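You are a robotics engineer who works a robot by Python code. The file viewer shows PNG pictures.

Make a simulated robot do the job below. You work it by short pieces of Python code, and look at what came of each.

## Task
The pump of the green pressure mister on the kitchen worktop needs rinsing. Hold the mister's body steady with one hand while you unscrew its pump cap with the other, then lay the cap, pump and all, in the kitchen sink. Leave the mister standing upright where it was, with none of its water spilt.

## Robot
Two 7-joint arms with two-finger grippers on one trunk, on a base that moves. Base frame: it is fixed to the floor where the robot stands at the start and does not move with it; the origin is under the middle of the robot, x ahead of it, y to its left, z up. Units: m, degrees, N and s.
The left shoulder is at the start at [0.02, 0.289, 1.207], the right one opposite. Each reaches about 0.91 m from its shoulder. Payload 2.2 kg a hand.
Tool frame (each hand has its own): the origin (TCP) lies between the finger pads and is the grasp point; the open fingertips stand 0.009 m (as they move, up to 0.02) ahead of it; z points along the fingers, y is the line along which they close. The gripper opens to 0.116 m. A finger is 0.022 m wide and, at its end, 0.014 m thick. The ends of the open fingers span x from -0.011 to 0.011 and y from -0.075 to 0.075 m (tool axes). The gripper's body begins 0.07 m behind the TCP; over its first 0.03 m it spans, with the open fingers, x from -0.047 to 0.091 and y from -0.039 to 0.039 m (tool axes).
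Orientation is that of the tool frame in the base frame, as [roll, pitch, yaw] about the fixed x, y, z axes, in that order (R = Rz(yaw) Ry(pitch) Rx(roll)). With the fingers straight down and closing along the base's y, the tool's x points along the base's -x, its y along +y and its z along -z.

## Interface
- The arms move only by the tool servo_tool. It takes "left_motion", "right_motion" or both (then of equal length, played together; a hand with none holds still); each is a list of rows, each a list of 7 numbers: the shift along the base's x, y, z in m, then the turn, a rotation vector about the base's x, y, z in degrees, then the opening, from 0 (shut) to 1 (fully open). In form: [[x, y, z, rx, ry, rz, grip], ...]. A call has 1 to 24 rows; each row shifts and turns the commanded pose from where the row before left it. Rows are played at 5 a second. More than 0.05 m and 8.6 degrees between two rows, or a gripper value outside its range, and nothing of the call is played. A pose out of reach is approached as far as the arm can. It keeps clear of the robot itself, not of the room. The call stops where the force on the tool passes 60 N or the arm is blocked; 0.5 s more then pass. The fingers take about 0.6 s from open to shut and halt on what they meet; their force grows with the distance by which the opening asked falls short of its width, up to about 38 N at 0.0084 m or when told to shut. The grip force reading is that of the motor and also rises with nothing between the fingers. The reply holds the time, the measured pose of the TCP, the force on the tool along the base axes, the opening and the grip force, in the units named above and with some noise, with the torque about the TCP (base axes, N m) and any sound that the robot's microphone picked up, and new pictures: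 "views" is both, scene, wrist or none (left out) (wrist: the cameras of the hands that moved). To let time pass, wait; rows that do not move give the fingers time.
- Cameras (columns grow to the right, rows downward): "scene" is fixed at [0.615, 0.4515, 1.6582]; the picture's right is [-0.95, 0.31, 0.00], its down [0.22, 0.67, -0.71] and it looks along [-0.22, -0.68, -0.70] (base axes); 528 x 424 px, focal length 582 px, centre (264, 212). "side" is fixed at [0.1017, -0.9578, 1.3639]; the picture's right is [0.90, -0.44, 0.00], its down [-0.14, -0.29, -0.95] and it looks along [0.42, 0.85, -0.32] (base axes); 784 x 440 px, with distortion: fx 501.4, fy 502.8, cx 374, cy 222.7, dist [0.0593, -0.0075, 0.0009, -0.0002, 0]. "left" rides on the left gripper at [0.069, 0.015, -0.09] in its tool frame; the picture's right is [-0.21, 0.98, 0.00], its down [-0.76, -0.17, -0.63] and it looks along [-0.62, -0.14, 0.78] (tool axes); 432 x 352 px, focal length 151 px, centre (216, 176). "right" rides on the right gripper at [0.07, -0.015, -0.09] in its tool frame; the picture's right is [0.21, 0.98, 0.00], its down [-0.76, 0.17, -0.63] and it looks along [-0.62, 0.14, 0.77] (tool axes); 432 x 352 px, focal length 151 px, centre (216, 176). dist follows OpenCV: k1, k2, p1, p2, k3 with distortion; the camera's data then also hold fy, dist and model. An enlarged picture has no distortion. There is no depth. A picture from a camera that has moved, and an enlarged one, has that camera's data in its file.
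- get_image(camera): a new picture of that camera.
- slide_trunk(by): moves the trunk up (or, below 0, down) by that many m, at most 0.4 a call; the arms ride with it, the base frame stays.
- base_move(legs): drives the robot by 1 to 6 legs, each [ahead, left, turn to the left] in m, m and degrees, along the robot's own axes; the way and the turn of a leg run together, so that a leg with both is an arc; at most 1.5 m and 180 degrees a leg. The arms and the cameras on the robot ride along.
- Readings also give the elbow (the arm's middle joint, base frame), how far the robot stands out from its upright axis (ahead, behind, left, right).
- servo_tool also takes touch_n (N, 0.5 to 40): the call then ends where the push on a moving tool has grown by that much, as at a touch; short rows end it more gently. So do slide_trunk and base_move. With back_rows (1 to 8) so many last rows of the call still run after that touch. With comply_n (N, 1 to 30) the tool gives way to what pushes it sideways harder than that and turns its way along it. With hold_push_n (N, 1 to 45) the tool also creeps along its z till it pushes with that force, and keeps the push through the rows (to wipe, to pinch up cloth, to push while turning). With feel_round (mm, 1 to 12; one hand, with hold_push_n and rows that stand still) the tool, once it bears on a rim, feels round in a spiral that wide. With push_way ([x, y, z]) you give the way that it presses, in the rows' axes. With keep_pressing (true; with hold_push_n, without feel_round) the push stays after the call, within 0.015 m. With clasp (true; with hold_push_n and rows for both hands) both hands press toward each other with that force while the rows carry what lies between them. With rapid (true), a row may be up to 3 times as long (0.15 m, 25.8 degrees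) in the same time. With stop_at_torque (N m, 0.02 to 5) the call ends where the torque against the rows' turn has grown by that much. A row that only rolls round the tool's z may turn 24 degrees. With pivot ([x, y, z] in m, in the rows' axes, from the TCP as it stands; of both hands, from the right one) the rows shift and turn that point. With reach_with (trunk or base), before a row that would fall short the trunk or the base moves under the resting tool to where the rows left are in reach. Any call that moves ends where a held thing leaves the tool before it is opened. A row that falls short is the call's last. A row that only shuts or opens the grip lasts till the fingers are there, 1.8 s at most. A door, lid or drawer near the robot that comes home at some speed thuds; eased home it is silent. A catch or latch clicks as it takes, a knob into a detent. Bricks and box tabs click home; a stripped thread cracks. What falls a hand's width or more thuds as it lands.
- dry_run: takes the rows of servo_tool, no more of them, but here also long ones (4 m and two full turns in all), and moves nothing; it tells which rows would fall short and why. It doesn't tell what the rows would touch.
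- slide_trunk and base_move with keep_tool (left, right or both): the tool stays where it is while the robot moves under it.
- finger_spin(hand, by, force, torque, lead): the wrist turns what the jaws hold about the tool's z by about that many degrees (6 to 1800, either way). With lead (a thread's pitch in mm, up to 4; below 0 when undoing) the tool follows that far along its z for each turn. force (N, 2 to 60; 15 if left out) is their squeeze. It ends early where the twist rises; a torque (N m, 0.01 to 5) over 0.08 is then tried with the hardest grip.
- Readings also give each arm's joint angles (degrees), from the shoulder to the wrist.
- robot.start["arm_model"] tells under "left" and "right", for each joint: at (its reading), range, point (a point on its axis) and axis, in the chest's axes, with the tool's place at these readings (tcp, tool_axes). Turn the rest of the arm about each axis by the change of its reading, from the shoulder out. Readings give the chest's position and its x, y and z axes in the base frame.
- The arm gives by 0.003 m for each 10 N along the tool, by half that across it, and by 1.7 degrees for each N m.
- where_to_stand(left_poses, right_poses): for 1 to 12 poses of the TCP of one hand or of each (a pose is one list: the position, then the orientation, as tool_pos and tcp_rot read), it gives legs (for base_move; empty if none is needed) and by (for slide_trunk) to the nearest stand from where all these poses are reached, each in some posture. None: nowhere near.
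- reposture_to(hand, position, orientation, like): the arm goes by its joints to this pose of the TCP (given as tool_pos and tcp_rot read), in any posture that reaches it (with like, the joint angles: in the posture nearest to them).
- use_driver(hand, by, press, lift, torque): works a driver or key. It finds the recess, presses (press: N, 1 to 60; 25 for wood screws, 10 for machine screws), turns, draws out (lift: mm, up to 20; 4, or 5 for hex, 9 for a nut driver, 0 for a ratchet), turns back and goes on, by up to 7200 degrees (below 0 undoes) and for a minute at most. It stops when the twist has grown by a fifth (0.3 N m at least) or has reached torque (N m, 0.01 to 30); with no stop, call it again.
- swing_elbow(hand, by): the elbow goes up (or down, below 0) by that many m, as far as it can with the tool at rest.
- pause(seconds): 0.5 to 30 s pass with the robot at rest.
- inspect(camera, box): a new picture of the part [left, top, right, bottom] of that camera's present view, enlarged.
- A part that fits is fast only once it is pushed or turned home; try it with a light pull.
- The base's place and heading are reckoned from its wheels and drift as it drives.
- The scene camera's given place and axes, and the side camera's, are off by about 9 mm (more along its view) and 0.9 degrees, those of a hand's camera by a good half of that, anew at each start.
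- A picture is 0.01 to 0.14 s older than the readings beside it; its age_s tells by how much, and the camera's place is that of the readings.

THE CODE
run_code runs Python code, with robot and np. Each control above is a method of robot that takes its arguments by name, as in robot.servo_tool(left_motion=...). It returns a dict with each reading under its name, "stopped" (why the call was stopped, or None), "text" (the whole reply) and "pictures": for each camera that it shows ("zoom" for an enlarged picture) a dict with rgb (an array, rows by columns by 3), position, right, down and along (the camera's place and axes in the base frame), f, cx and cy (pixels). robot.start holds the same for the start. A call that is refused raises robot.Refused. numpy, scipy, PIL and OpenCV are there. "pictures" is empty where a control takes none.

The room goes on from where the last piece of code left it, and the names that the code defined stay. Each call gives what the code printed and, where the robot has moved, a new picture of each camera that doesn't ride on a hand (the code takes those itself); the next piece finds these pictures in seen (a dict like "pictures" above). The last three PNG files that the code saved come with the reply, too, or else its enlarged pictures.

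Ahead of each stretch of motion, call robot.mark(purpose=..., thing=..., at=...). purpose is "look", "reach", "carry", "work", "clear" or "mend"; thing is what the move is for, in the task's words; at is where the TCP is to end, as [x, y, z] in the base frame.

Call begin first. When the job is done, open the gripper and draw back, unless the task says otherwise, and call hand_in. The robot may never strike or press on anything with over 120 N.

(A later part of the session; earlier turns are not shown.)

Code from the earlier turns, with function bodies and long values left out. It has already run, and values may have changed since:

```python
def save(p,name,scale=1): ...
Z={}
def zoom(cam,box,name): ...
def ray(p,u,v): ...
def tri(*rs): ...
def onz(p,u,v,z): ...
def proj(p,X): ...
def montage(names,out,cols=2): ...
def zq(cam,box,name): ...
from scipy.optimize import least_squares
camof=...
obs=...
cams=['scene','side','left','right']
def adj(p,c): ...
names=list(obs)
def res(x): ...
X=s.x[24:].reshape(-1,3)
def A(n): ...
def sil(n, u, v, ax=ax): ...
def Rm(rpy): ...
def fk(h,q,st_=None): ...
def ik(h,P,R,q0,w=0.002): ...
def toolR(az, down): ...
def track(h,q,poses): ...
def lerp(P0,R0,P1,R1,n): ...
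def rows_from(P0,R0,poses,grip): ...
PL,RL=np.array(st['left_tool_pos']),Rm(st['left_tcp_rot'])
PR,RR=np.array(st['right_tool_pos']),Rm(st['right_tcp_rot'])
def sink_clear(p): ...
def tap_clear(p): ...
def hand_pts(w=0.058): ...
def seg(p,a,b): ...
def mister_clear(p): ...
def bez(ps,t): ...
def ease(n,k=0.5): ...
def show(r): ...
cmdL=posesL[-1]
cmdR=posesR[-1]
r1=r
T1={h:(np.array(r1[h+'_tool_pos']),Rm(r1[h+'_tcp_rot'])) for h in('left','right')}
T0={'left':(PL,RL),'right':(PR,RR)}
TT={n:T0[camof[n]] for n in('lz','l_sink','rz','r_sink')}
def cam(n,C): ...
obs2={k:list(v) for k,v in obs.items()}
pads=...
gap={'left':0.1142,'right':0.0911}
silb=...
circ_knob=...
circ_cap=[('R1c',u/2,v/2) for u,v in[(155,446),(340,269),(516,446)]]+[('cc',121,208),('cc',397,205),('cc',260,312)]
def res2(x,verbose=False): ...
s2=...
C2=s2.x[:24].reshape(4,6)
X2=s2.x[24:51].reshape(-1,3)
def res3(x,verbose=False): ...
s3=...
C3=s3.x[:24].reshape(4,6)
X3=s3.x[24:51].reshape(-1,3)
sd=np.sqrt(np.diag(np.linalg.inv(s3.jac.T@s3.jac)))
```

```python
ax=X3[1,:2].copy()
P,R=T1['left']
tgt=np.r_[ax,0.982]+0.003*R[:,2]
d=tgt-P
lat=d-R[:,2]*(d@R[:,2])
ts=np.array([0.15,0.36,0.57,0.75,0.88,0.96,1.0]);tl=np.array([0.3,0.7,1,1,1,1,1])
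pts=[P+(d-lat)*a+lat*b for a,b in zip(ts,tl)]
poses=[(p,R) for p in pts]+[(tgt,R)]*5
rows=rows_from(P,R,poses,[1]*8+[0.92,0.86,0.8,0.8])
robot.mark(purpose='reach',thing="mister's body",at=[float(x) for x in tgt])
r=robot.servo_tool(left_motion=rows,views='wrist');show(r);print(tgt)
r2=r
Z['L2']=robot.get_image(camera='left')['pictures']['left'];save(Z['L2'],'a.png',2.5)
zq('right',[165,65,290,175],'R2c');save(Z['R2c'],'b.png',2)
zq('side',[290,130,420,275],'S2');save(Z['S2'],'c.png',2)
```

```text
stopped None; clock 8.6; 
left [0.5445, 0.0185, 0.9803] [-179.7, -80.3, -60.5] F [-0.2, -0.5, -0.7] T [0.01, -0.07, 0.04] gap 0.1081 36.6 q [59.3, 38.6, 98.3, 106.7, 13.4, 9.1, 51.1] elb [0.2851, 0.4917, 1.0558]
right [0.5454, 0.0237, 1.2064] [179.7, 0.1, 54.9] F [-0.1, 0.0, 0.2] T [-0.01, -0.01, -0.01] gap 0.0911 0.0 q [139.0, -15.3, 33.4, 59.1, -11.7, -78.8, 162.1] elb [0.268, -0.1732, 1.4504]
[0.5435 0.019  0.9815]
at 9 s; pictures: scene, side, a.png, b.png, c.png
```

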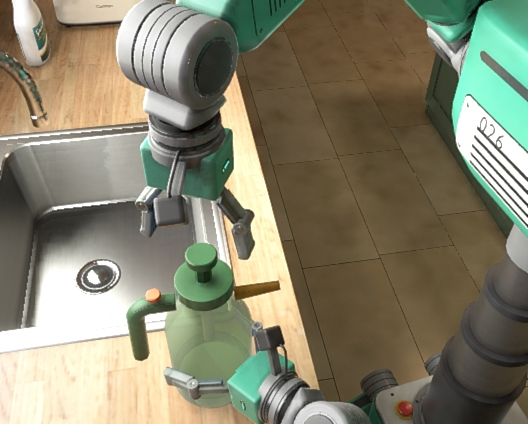

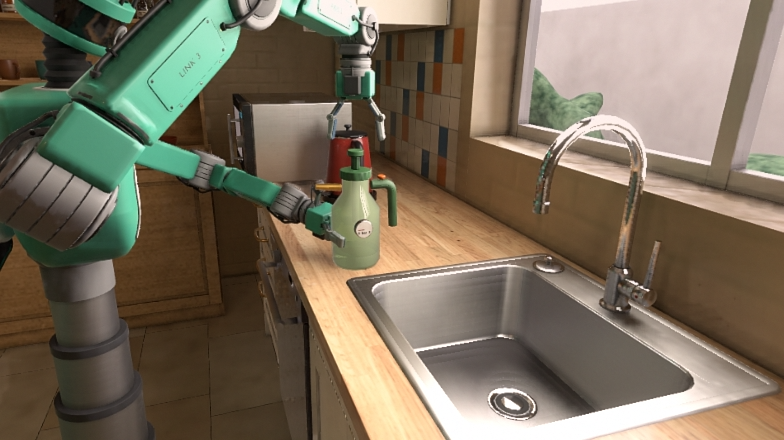

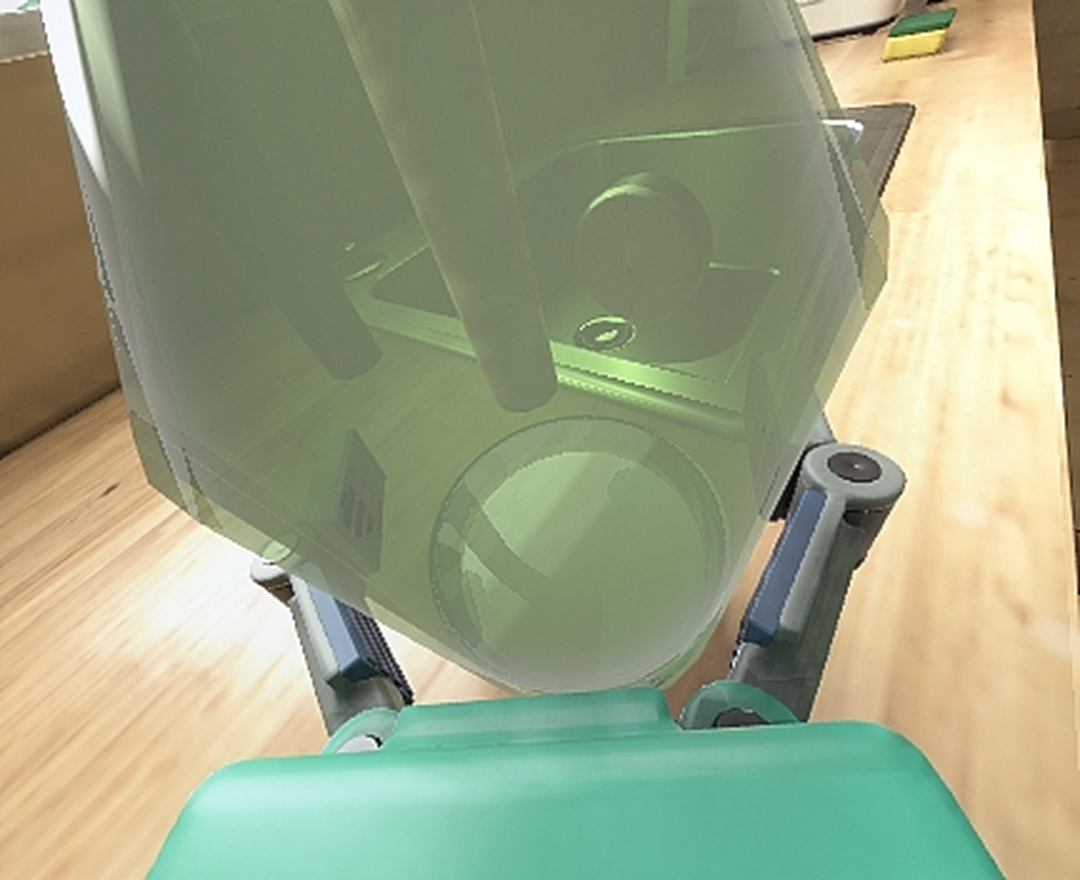

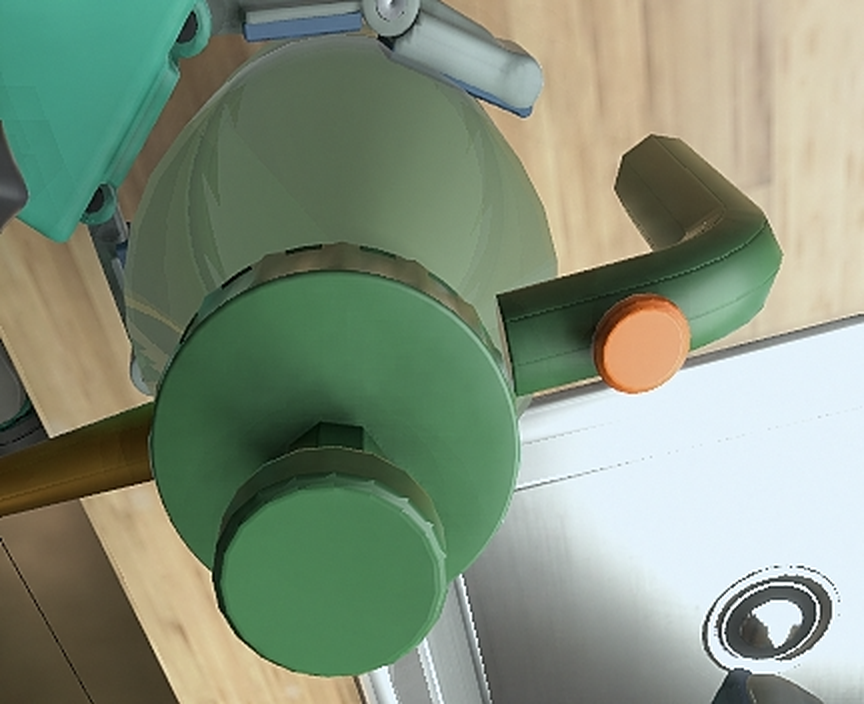

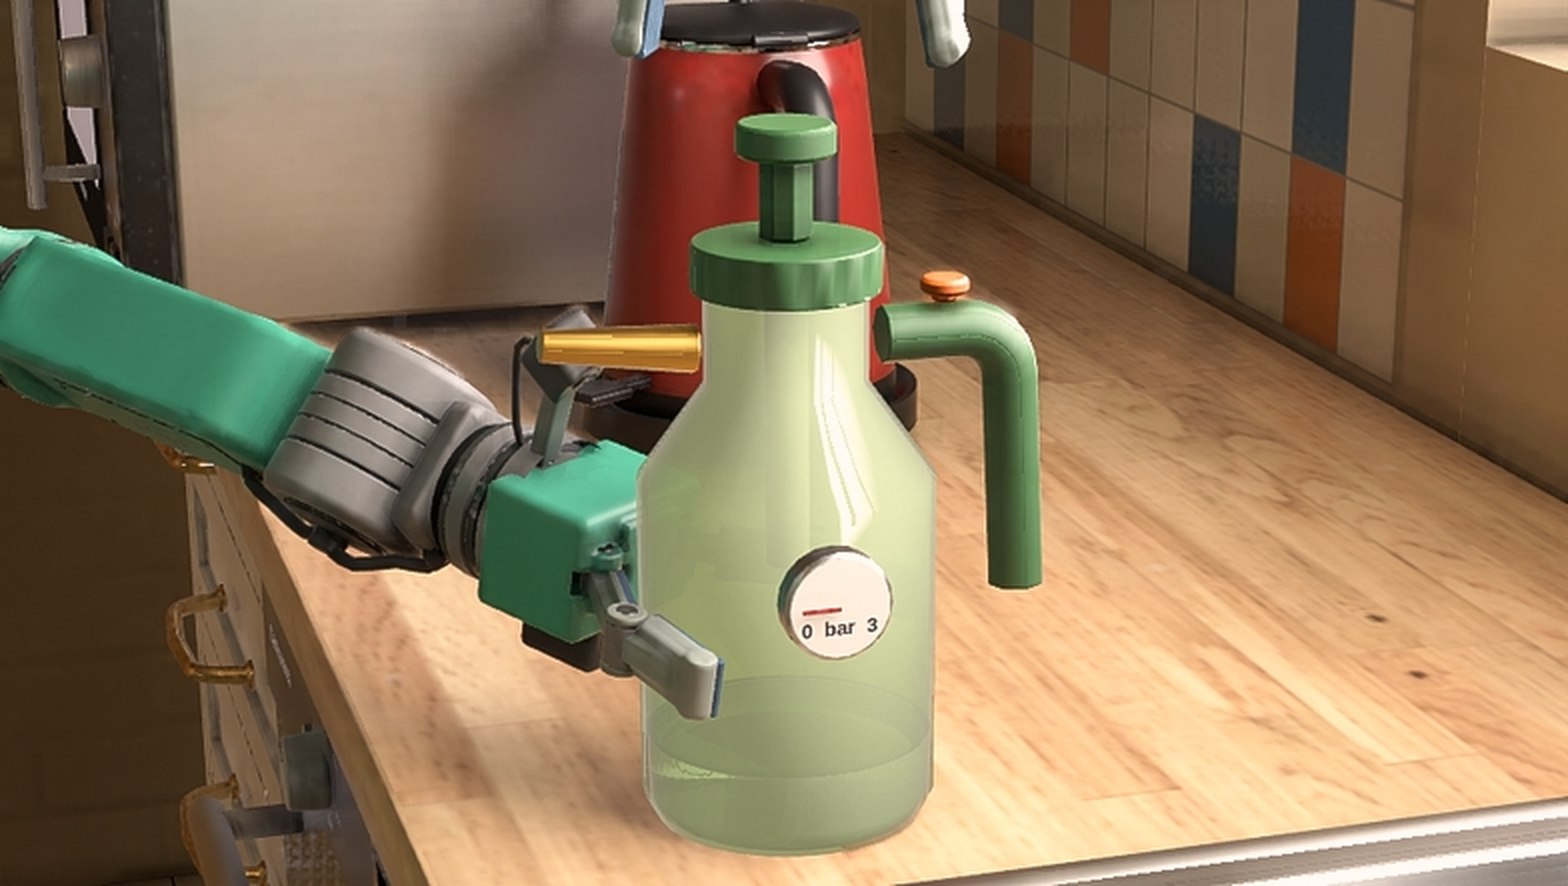

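```python
P=np.array(r2['right_tool_pos']);R=Rm(r2['right_tcp_rot'])
tgt=np.r_[ax+[0.0003,0.0],1.1285]
d=tgt-P
ts=[0.18,0.45,0.72,0.91,1.0];tl=[0.4,0.8,1,1,1]
poses=[(P+np.r_[d[:2]*b,d[2]*a],R) for a,b in zip(ts,tl)]+[(tgt,R)]*5
rows=rows_from(P,R,poses,[0.8,0.8,0.78,0.75,0.72,0.72,0.62,0.52,0.45,0.45])
robot.mark(purpose='reach',thing="pump cap",at=[float(x) for x in tgt])
r=robot.servo_tool(right_motion=rows,views='wrist');show(r);print(tgt)
r3=r
Z['R3']=robot.get_image(camera='right')['pictures']['right'];save(Z['R3'],'a.png',2.5)
zq('side',[315,125,405,200],'S3');save(Z['S3'],'b.png',2)
zq('scene',[130,215,290,345],'C3');save(Z['C3'],'c.png',2)
```

```text
stopped None; clock 11.3; 
left [0.5446, 0.0188, 0.9804] [-179.7, -80.3, -60.6] F [0.0, -0.3, -0.3] T [-0.08, -0.07, 0.04] gap 0.1081 36.3 q [59.3, 38.6, 98.3, 106.8, 13.4, 9.1, 51.1] elb [0.2851, 0.4917, 1.0558]
right [0.5432, 0.0209, 1.1281] [179.9, 0.2, 55.0] F [0.0, 0.5, 0.8] T [0.05, -0.03, 0.03] gap 0.0645 37.0 q [136.0, -15.1, 32.5, 68.1, -13.5, -67.6, 163.7] elb [0.2801, -0.1779, 1.4361]
[0.5423 0.0216 1.1285]
at 11 s; pictures: scene, side, a.png, b.png, c.png
```

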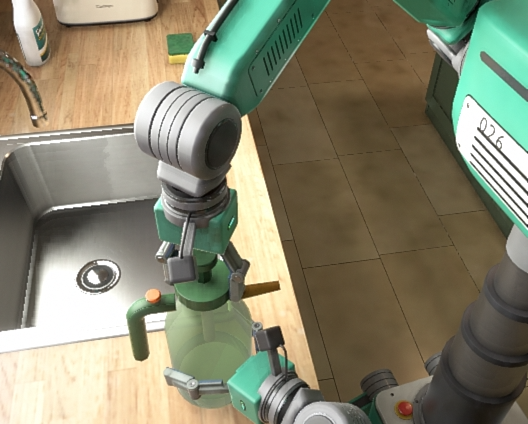

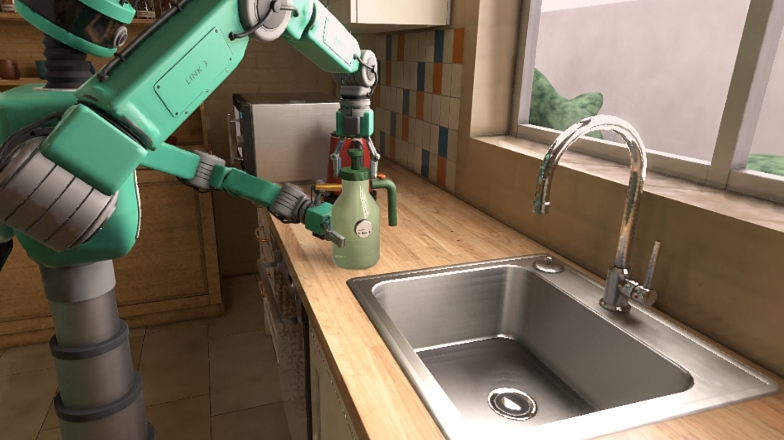

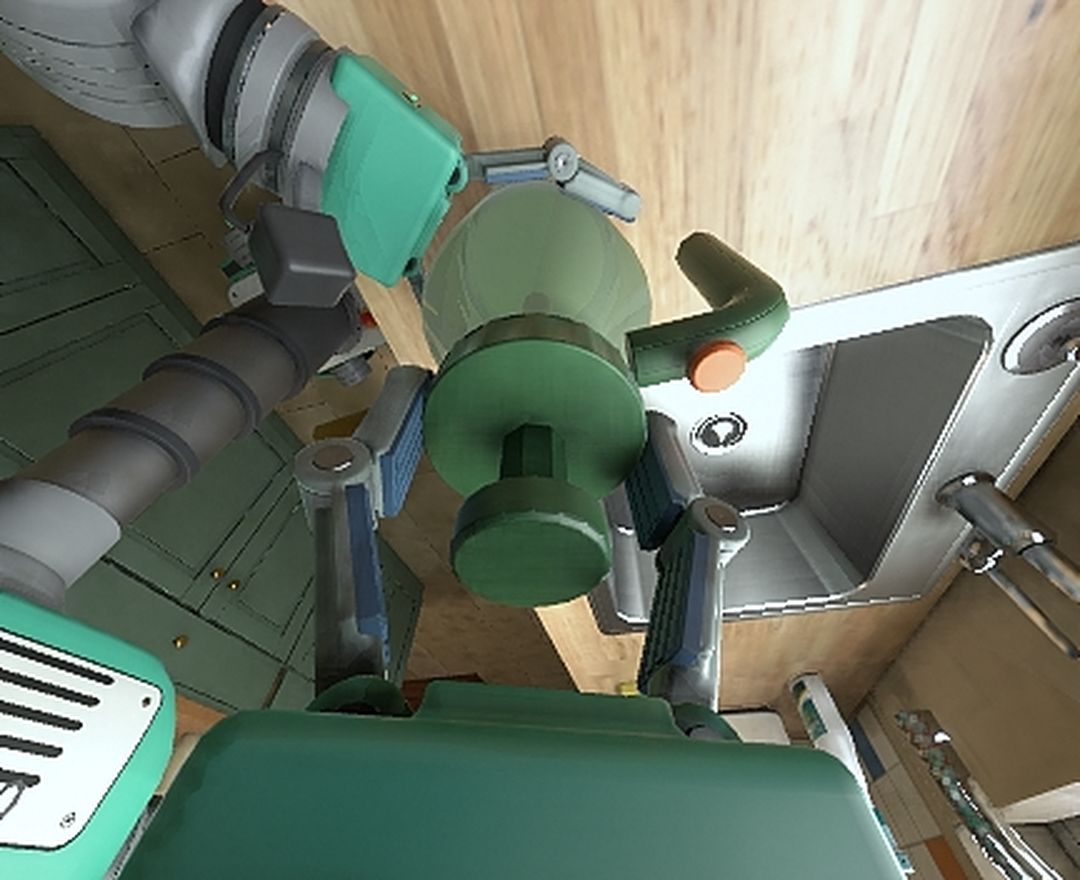

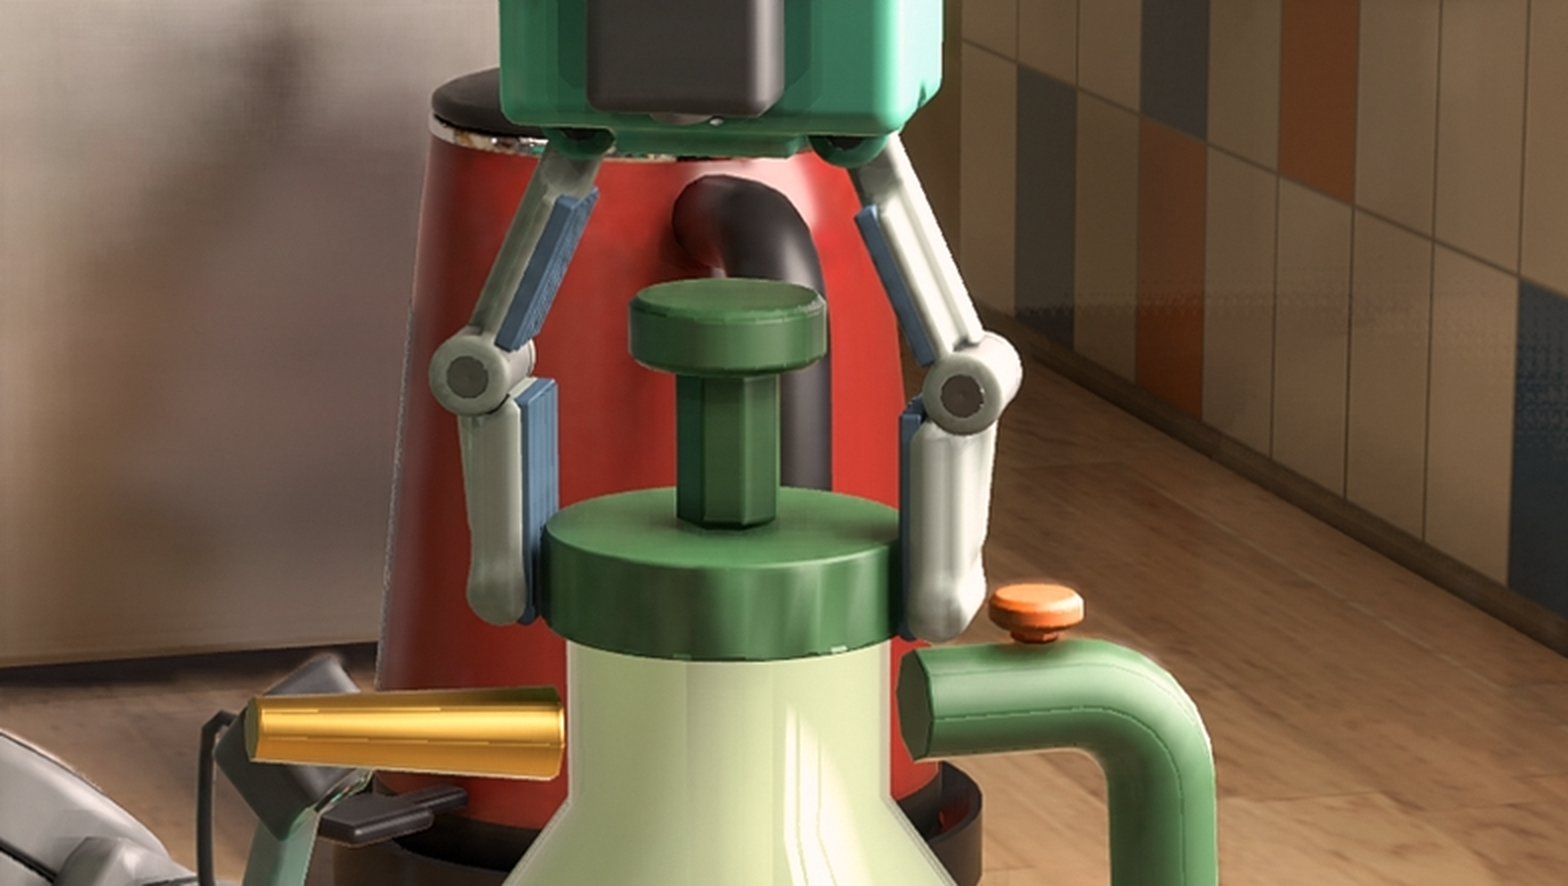

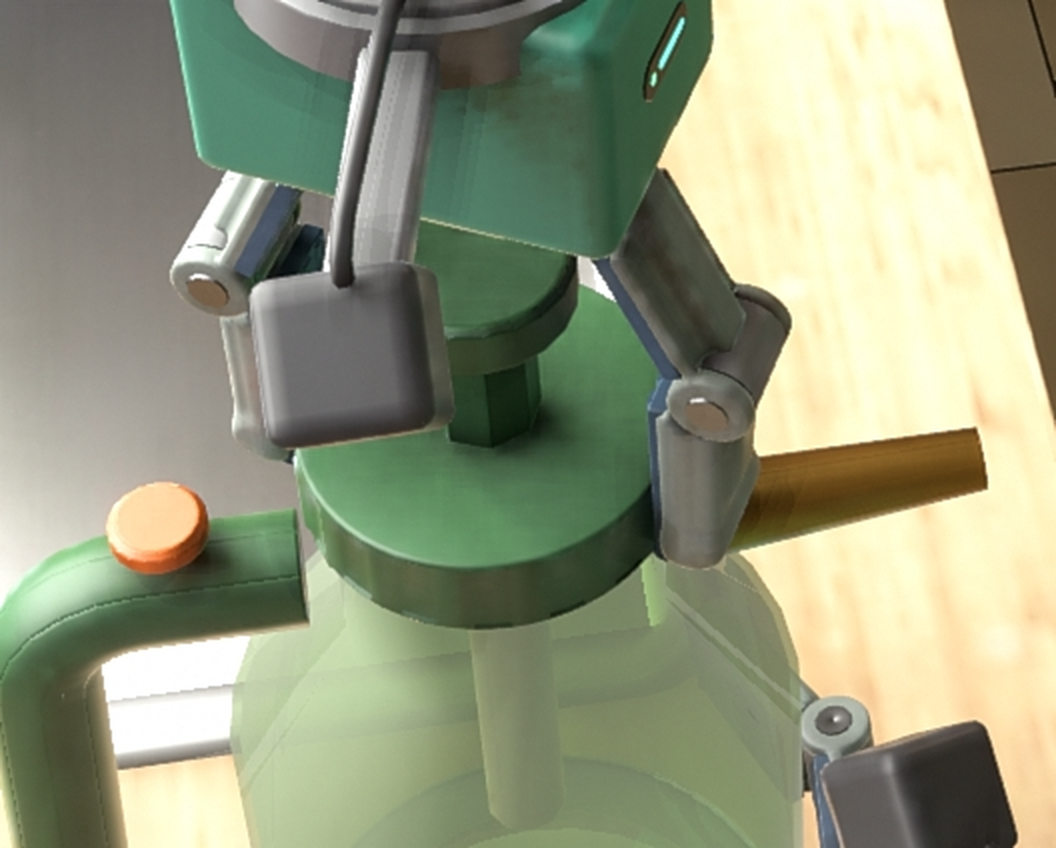

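```python
camof['R3']='right';TT['R3']=(np.array(r3['right_tool_pos']),Rm(r3['right_tcp_rot']))
p=cam('R3',C3);P,R=TT['R3']
def fitc(pts,z):
    Q=np.array([onz(p,u/2.5,v/2.5,z)[:2] for u,v in pts])
    s=least_squares(lambda c:np.linalg.norm(Q-c[:2],axis=1)-c[2],[*ax,0.02]);return s.x,R.T@(np.r_[s.x[:2],z]-P)
print(fitc([(453,555),(606,562),(530,605),(530,514)],X3[0,2]))
print(fitc([(427,415),(535,339),(644,420),(465,493)],X3[1,2]))
n=14
rows=[[0,0,0.0002,0,0,24,0.45]]*n
print(robot.dry_run(right_motion=rows)['text'])
print(r3['text'])
```

```text
(array([0.5424, 0.024 , 0.0165]), array([ 0.0019, -0.0023, -0.0414]))
(array([0.5429, 0.0231, 0.0325]), array([ 0.0016, -0.0016,  0.0009]))
every row is in reach
clock: 11.3
left_tool_pos: [0.5446, 0.0188, 0.9804]
left_tcp_rot: [-179.7, -80.3, -60.6]
left_force: [0.0, -0.3, -0.3]
left_mean force: [-0.08, -0.08, 0.28]
left_wrist_torque: [-0.08, -0.07, 0.04]
left_finger_gap: 0.1081
left_gripper_force: 36.3
left_joint angles: [59.3, 38.6, 98.3, 106.8, 13.4, 9.1, 51.1]
left_elbow: [0.2851, 0.4917, 1.0558]
right_tool_pos: [0.5432, 0.0209, 1.1281]
right_tcp_rot: [179.9, 0.2, 55.0]
right_force: [0.0, 0.5, 0.8]
right_mean force: [0.07, 0.31, 0.7]
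right_wrist_torque: [0.05, -0.03, 0.03]
right_finger_gap: 0.0645
right_gripper_force: 37.0
right_joint angles: [136.0, -15.1, 32.5, 68.1, -13.5, -67.6, 163.7]
right_elbow: [0.2801, -0.1779, 1.4361]
right joints allow a turn about the tool's z of: [10.0, -360.0]
trunk travel left (down, up): [-0.35, 0.14]
robot x, y, heading: [-0.0024, -0.0036, 0.2]
stands out: [0.612, 0.275, 0.564, 0.356]
chest position: [0.0059, 0.0026, 1.2057]
chest axes: [[1.0, 0.0, -0.0045], [0.0, 1.0, -0.0021], [0.0045, 0.0021, 1.0]]
at 11 s; pictures: scene, side
```

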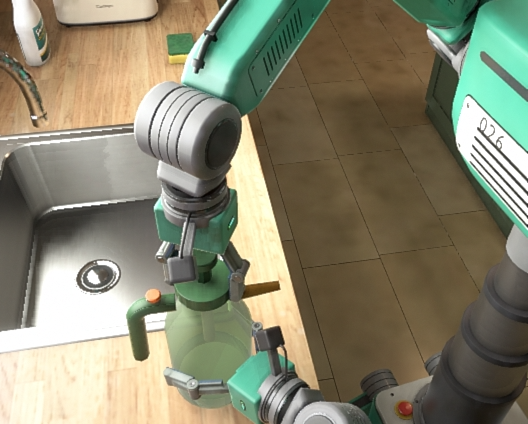

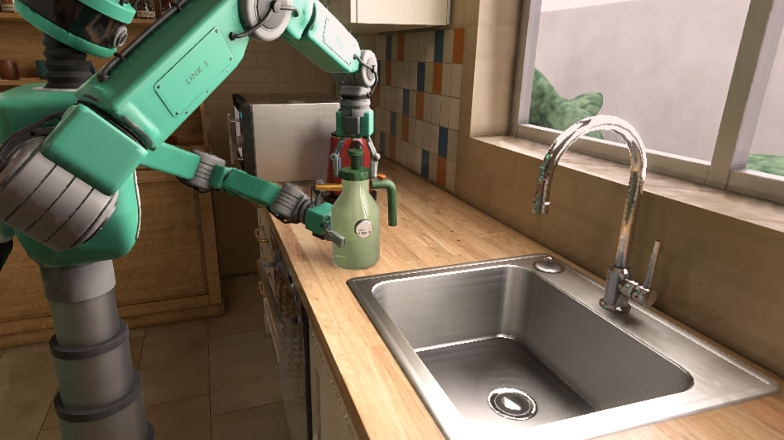

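```python
robot.mark(purpose='work',thing="pump cap",at=[float(ax[0]),float(ax[1]),1.133])
angs=[4,7,10,14,18,20,20]
rows=[[0,0,0.0035*a/360,0,0,a,0.45] for a in angs]
r=robot.servo_tool(right_motion=rows,stop_at_torque=2.5,views='wrist');show(r);print(r['text'][-600:])
r4=r
Z['R4']=robot.get_image(camera='right')['pictures']['right'];save(Z['R4'],'a.png',2.5)
zq('side',[315,125,405,200],'S4');save(Z['S4'],'b.png',2)
```

```text
stopped None; clock 13.3; 
left [0.5428, 0.0197, 0.9803] [-179.1, -80.4, -61.0] F [-4.3, 2.5, -1.1] T [0.04, -0.12, 0.0] gap 0.1065 30.9 q [58.9, 38.8, 98.7, 107.0, 13.1, 9.2, 51.0] elb [0.2801, 0.494, 1.056]
right [0.5439, 0.0194, 1.1294] [-180.0, 0.5, 148.2] F [4.0, -2.4, -0.3] T [-0.07, -0.23, -0.09] gap 0.0645 37.4 q [128.3, -6.3, 49.4, 68.1, -35.9, -72.7, 82.9] elb [0.3153, -0.2267, 1.4147]
[0.5439, 0.0194, 1.1294]
right_tcp_rot: [-180.0, 0.5, 148.2]
right_force: [4.0, -2.4, -0.3]
right_wrist_torque: [-0.07, -0.23, -0.09]
right_finger_gap: 0.0645
right_gripper_force: 37.4
right_joint angles: [128.3, -6.3, 49.4, 68.1, -35.9, -72.7, 82.9]
right_elbow: [0.3153, -0.2267, 1.4147]
right joints allow a turn about the tool's z of: [100.0, -270.0]
trunk travel left (down, up): [-0.35, 0.14]
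robot x, y, heading: [-0.0024, -0.0036, 0.2]
stands out: [0.611, 0.275, 0.565, 0.35]
chest position: [0.0061, 0.0025, 1.2067]
chest axes: [[1.0, 0.0, -0.0047], [0.0, 1.0, -0.002], [0.0047, 0.002, 1.0]]
at 13 s; pictures: scene, side, a.png, b.png
```

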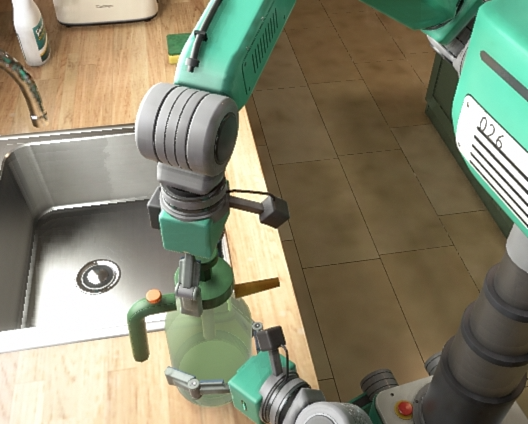

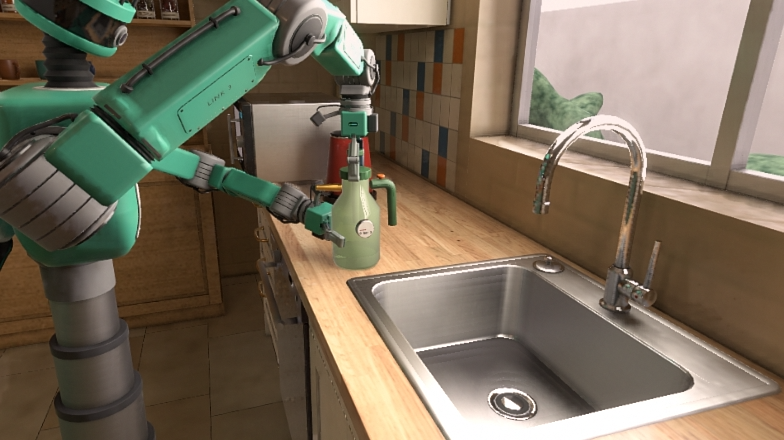

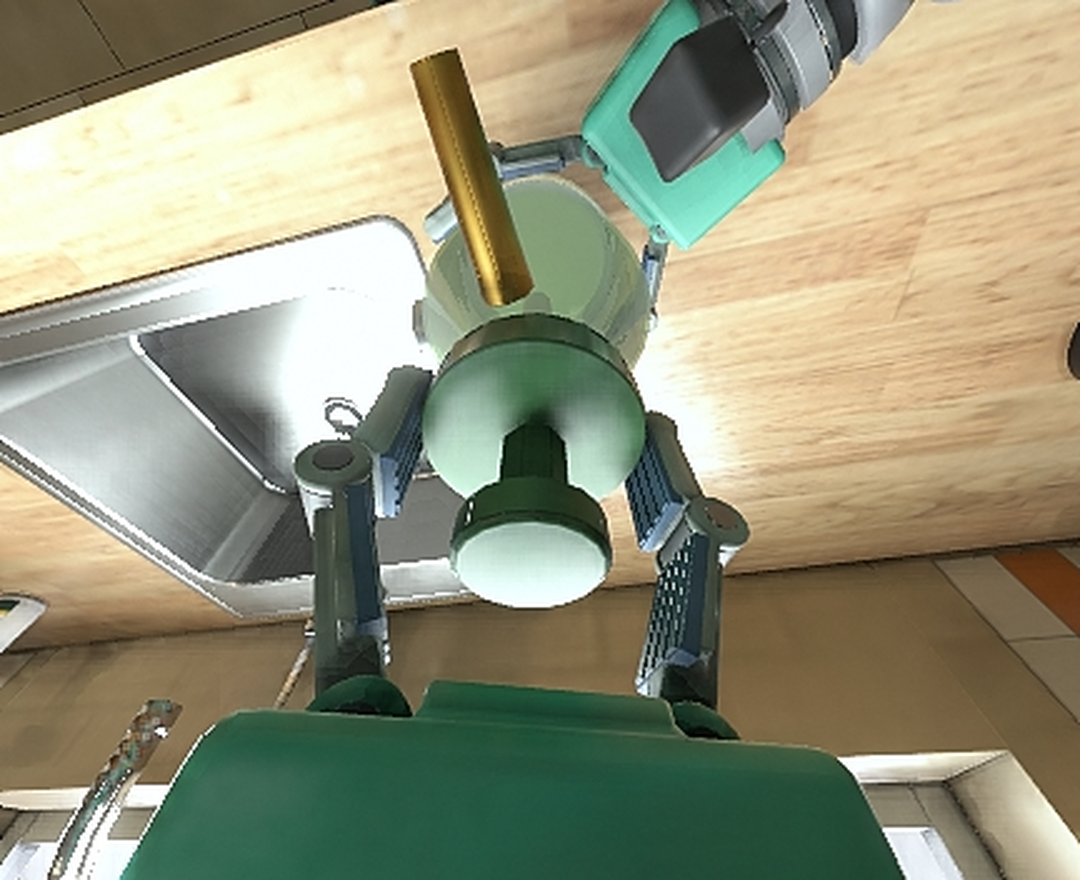

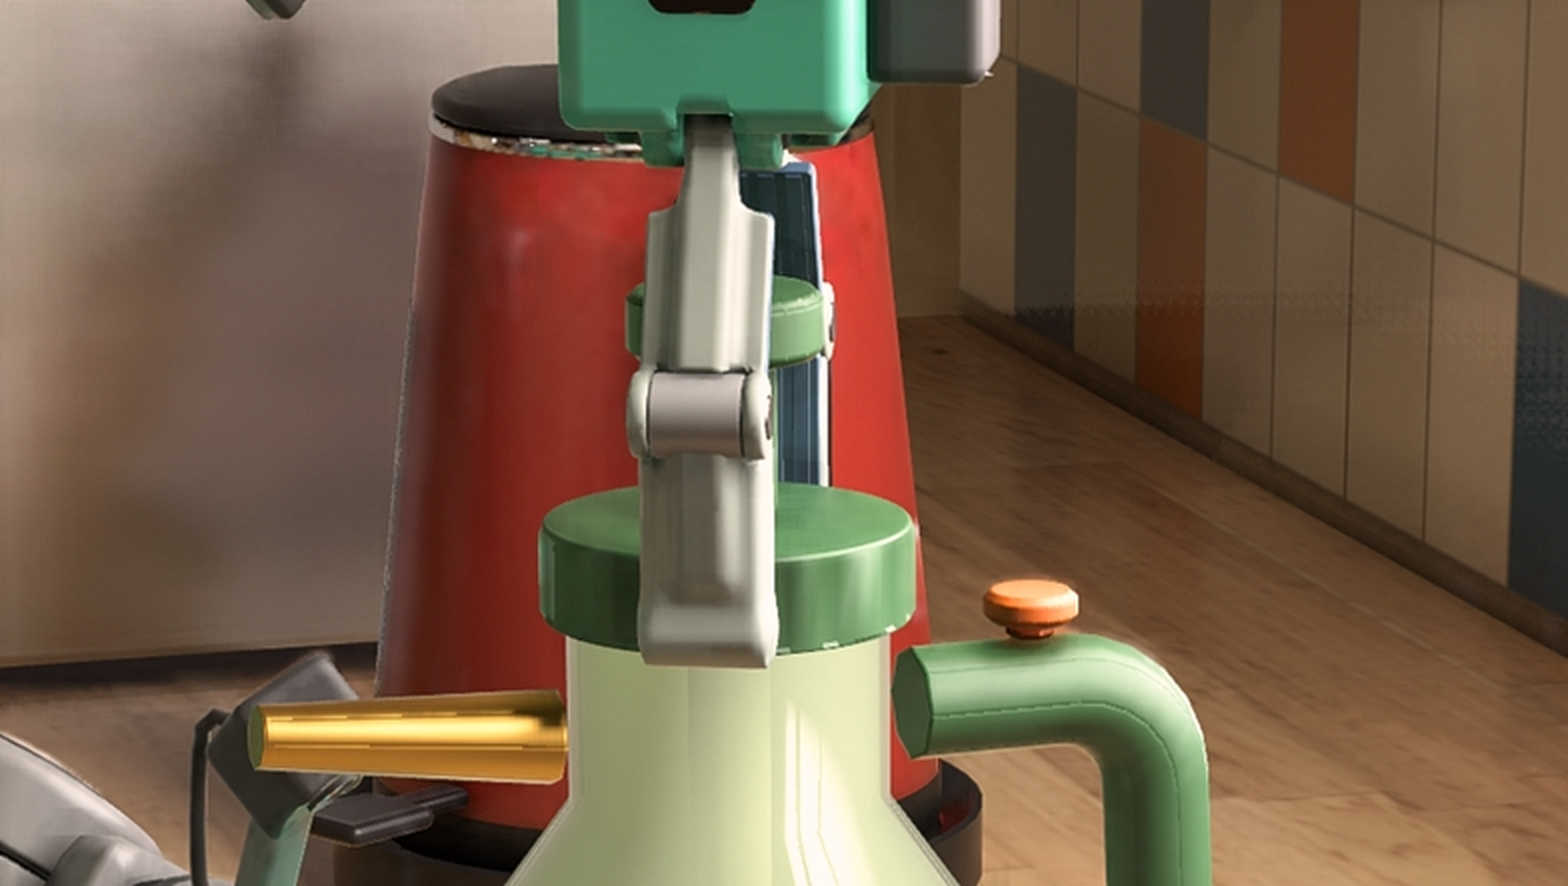

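```python
R=Rm(r4['right_tcp_rot'])
angs=[18]+[24]*9+[14]
rows=[[0,0,0.0035*a/360+(0.0006 if k>=8 else 0),0,0,a,0.45] for k,a in enumerate(angs)]+[[0,0,0,0,0,0,0.45]]*2
piv=[float(x) for x in 0.001*R[:,0]];piv[2]=0.0
r=robot.servo_tool(right_motion=rows,stop_at_torque=1.5,pivot=piv,views='wrist');show(r);print(r['text'][-800:])
r5=r
Z['R5']=robot.get_image(camera='right')['pictures']['right'];save(Z['R5'],'a.png',2.5)
zq('side',[315,125,405,200],'S5');save(Z['S5'],'b.png',2)
```

```text
stopped None; clock 16.0; 
left [0.5432, 0.0196, 0.9802] [180.0, -80.5, -60.0] F [-2.1, 2.4, 0.4] T [-0.15, -0.07, 0.04] gap 0.1065 30.8 q [58.9, 38.9, 98.7, 107.0, 13.2, 9.1, 51.1] elb [0.279, 0.4913, 1.0533]
right [0.5404, 0.0211, 1.1313] [179.7, -0.1, 36.2] F [1.9, -2.4, -0.5] T [-0.03, -0.03, 0.0] gap 0.0645 37.4 q [109.5, 2.3, 82.5, 68.4, -70.0, -91.1, -151.2] elb [0.3653, -0.2712, 1.329]
]
left_finger_gap: 0.1065
left_gripper_force: 30.8
left_joint angles: [58.9, 38.9, 98.7, 107.0, 13.2, 9.1, 51.1]
left_elbow: [0.279, 0.4913, 1.0533]
right_tool_pos: [0.5404, 0.0211, 1.1313]
right_tcp_rot: [179.7, -0.1, 36.2]
right_force: [1.9, -2.4, -0.5]
right_mean force: [2.48, -1.92, -0.27]
right_wrist_torque: [-0.03, -0.03, 0.0]
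right_finger_gap: 0.0645
right_gripper_force: 37.4
right_joint angles: [109.5, 2.3, 82.5, 68.4, -70.0, -91.1, -151.2]
right_elbow: [0.3653, -0.2712, 1.329]
right joints allow a turn about the tool's z of: [350.0, -20.0]
trunk travel left (down, up): [-0.35, 0.14]
robot x, y, heading: [-0.0024, -0.0036, 0.2]
stands out: [0.612, 0.275, 0.565, 0.35]
chest position: [0.0064, 0.002, 1.206]
chest axes: [[1.0, 0.0, -0.0049], [0.0, 1.0, -0.0015], [0.0049, 0.0015, 1.0]]
at 16 s; pictures: scene, side, a.png, b.png
```

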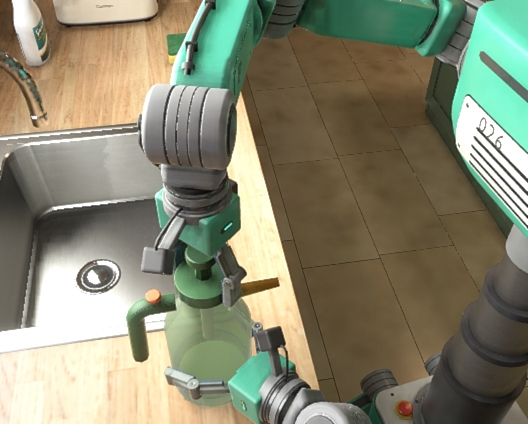

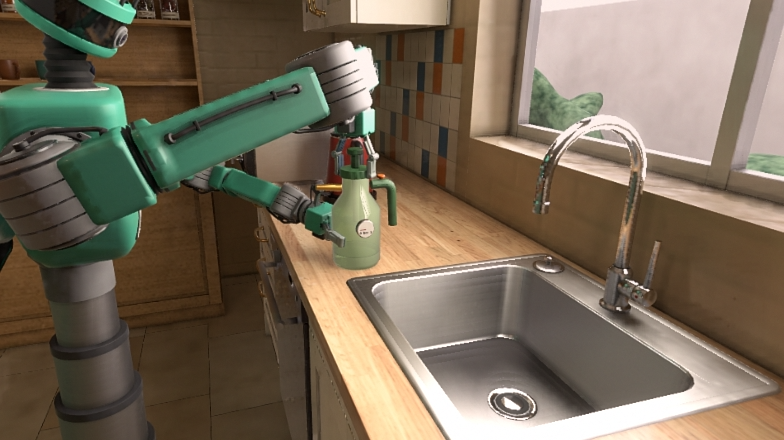

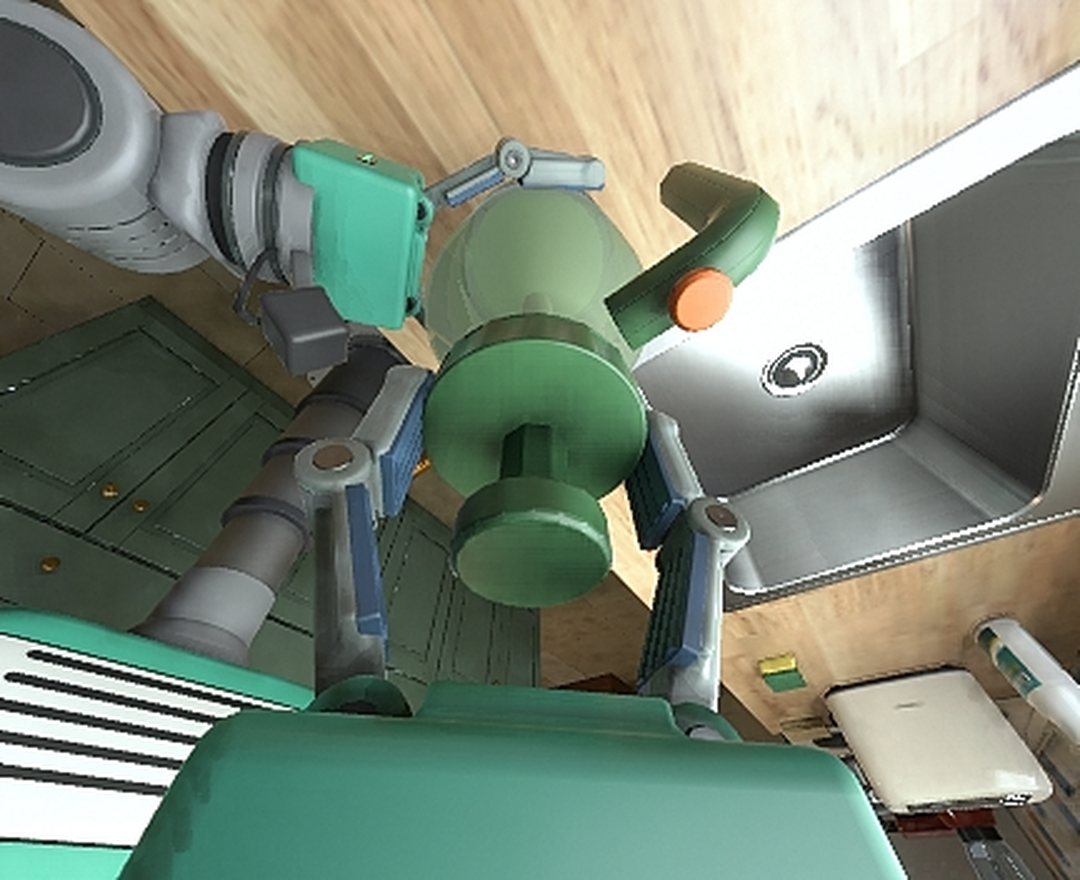

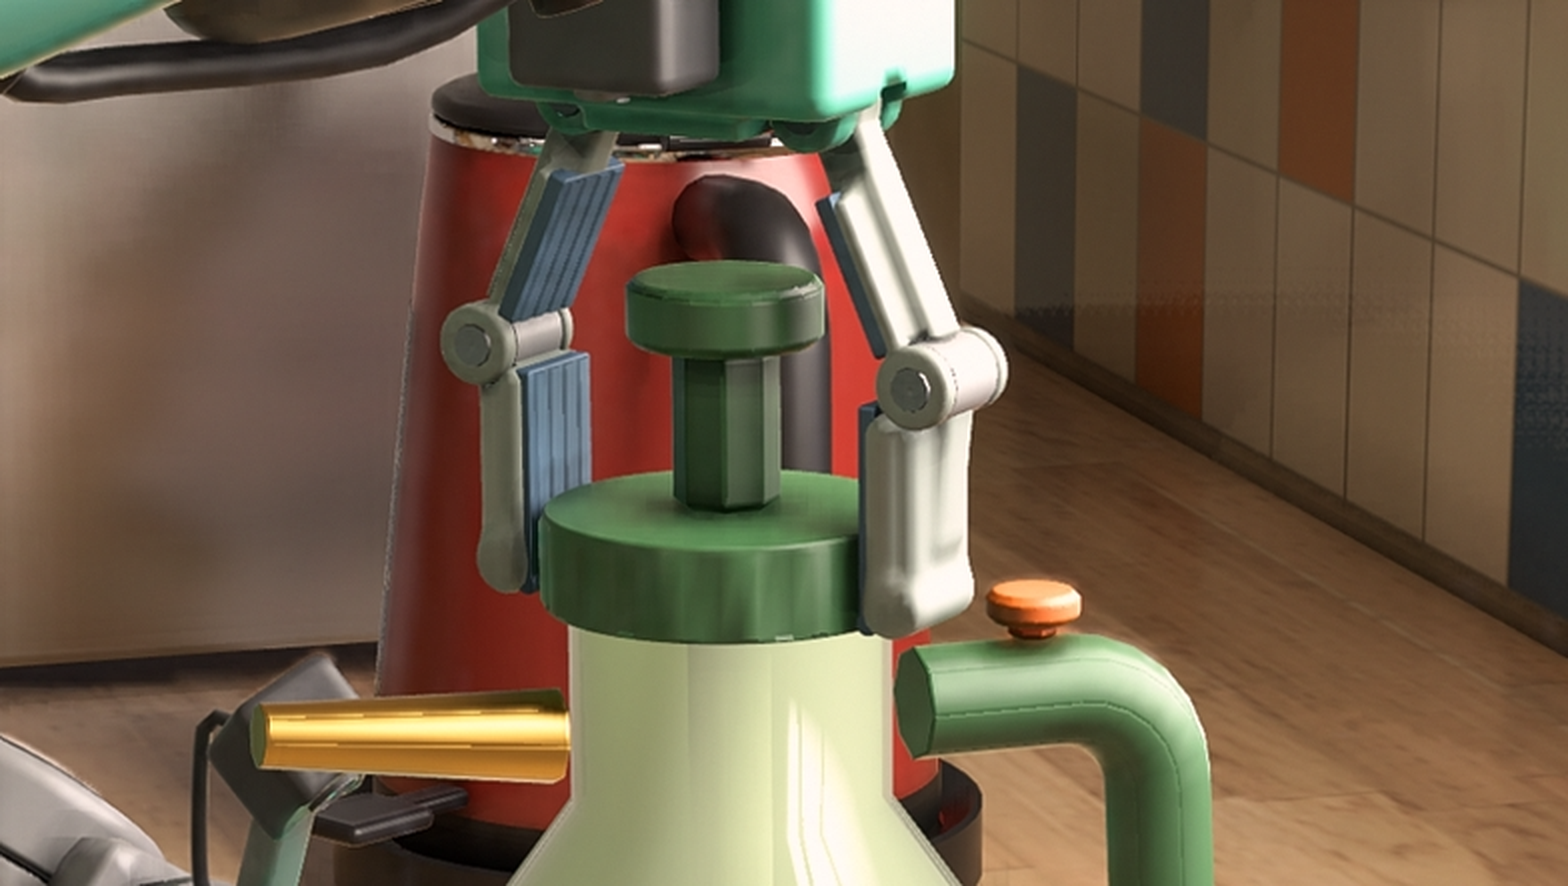

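```python
robot.mark(purpose='work',thing="pump cap",at=[float(ax[0]),float(ax[1]),1.147])
rows=[[0.0006,-0.0004,0.002,0,0,0,0.45],[0.0006,-0.0004,0.003,0,0,0,0.45],[0,0,0.005,0,0,0,0.45],[0,0,0.005,0,0,0,0.45]]
r=robot.servo_tool(right_motion=rows,touch_n=7,views='wrist');show(r)
r6=r
zq('side',[315,125,405,200],'S6');save(Z['S6'],'b.png',2)
```

```text
stopped None; clock 17.2; 
left [0.5454, 0.0193, 0.9793] [179.9, -80.3, -60.1] F [-0.1, -0.5, -0.4] T [0.11, 0.07, 0.06] gap 0.1065 30.6 q [59.4, 38.8, 98.3, 106.9, 13.5, 9.2, 51.2] elb [0.2838, 0.4915, 1.0552]
right [0.5427, 0.0216, 1.1491] [179.7, -0.1, 35.9] F [0.4, 0.3, -0.6] T [0.04, -0.01, -0.02] gap 0.0645 37.2 q [110.9, 2.0, 82.8, 66.9, -68.8, -92.4, -151.9] elb [0.3614, -0.2677, 1.3302]
at 17 s; pictures: scene, side, b.png
```

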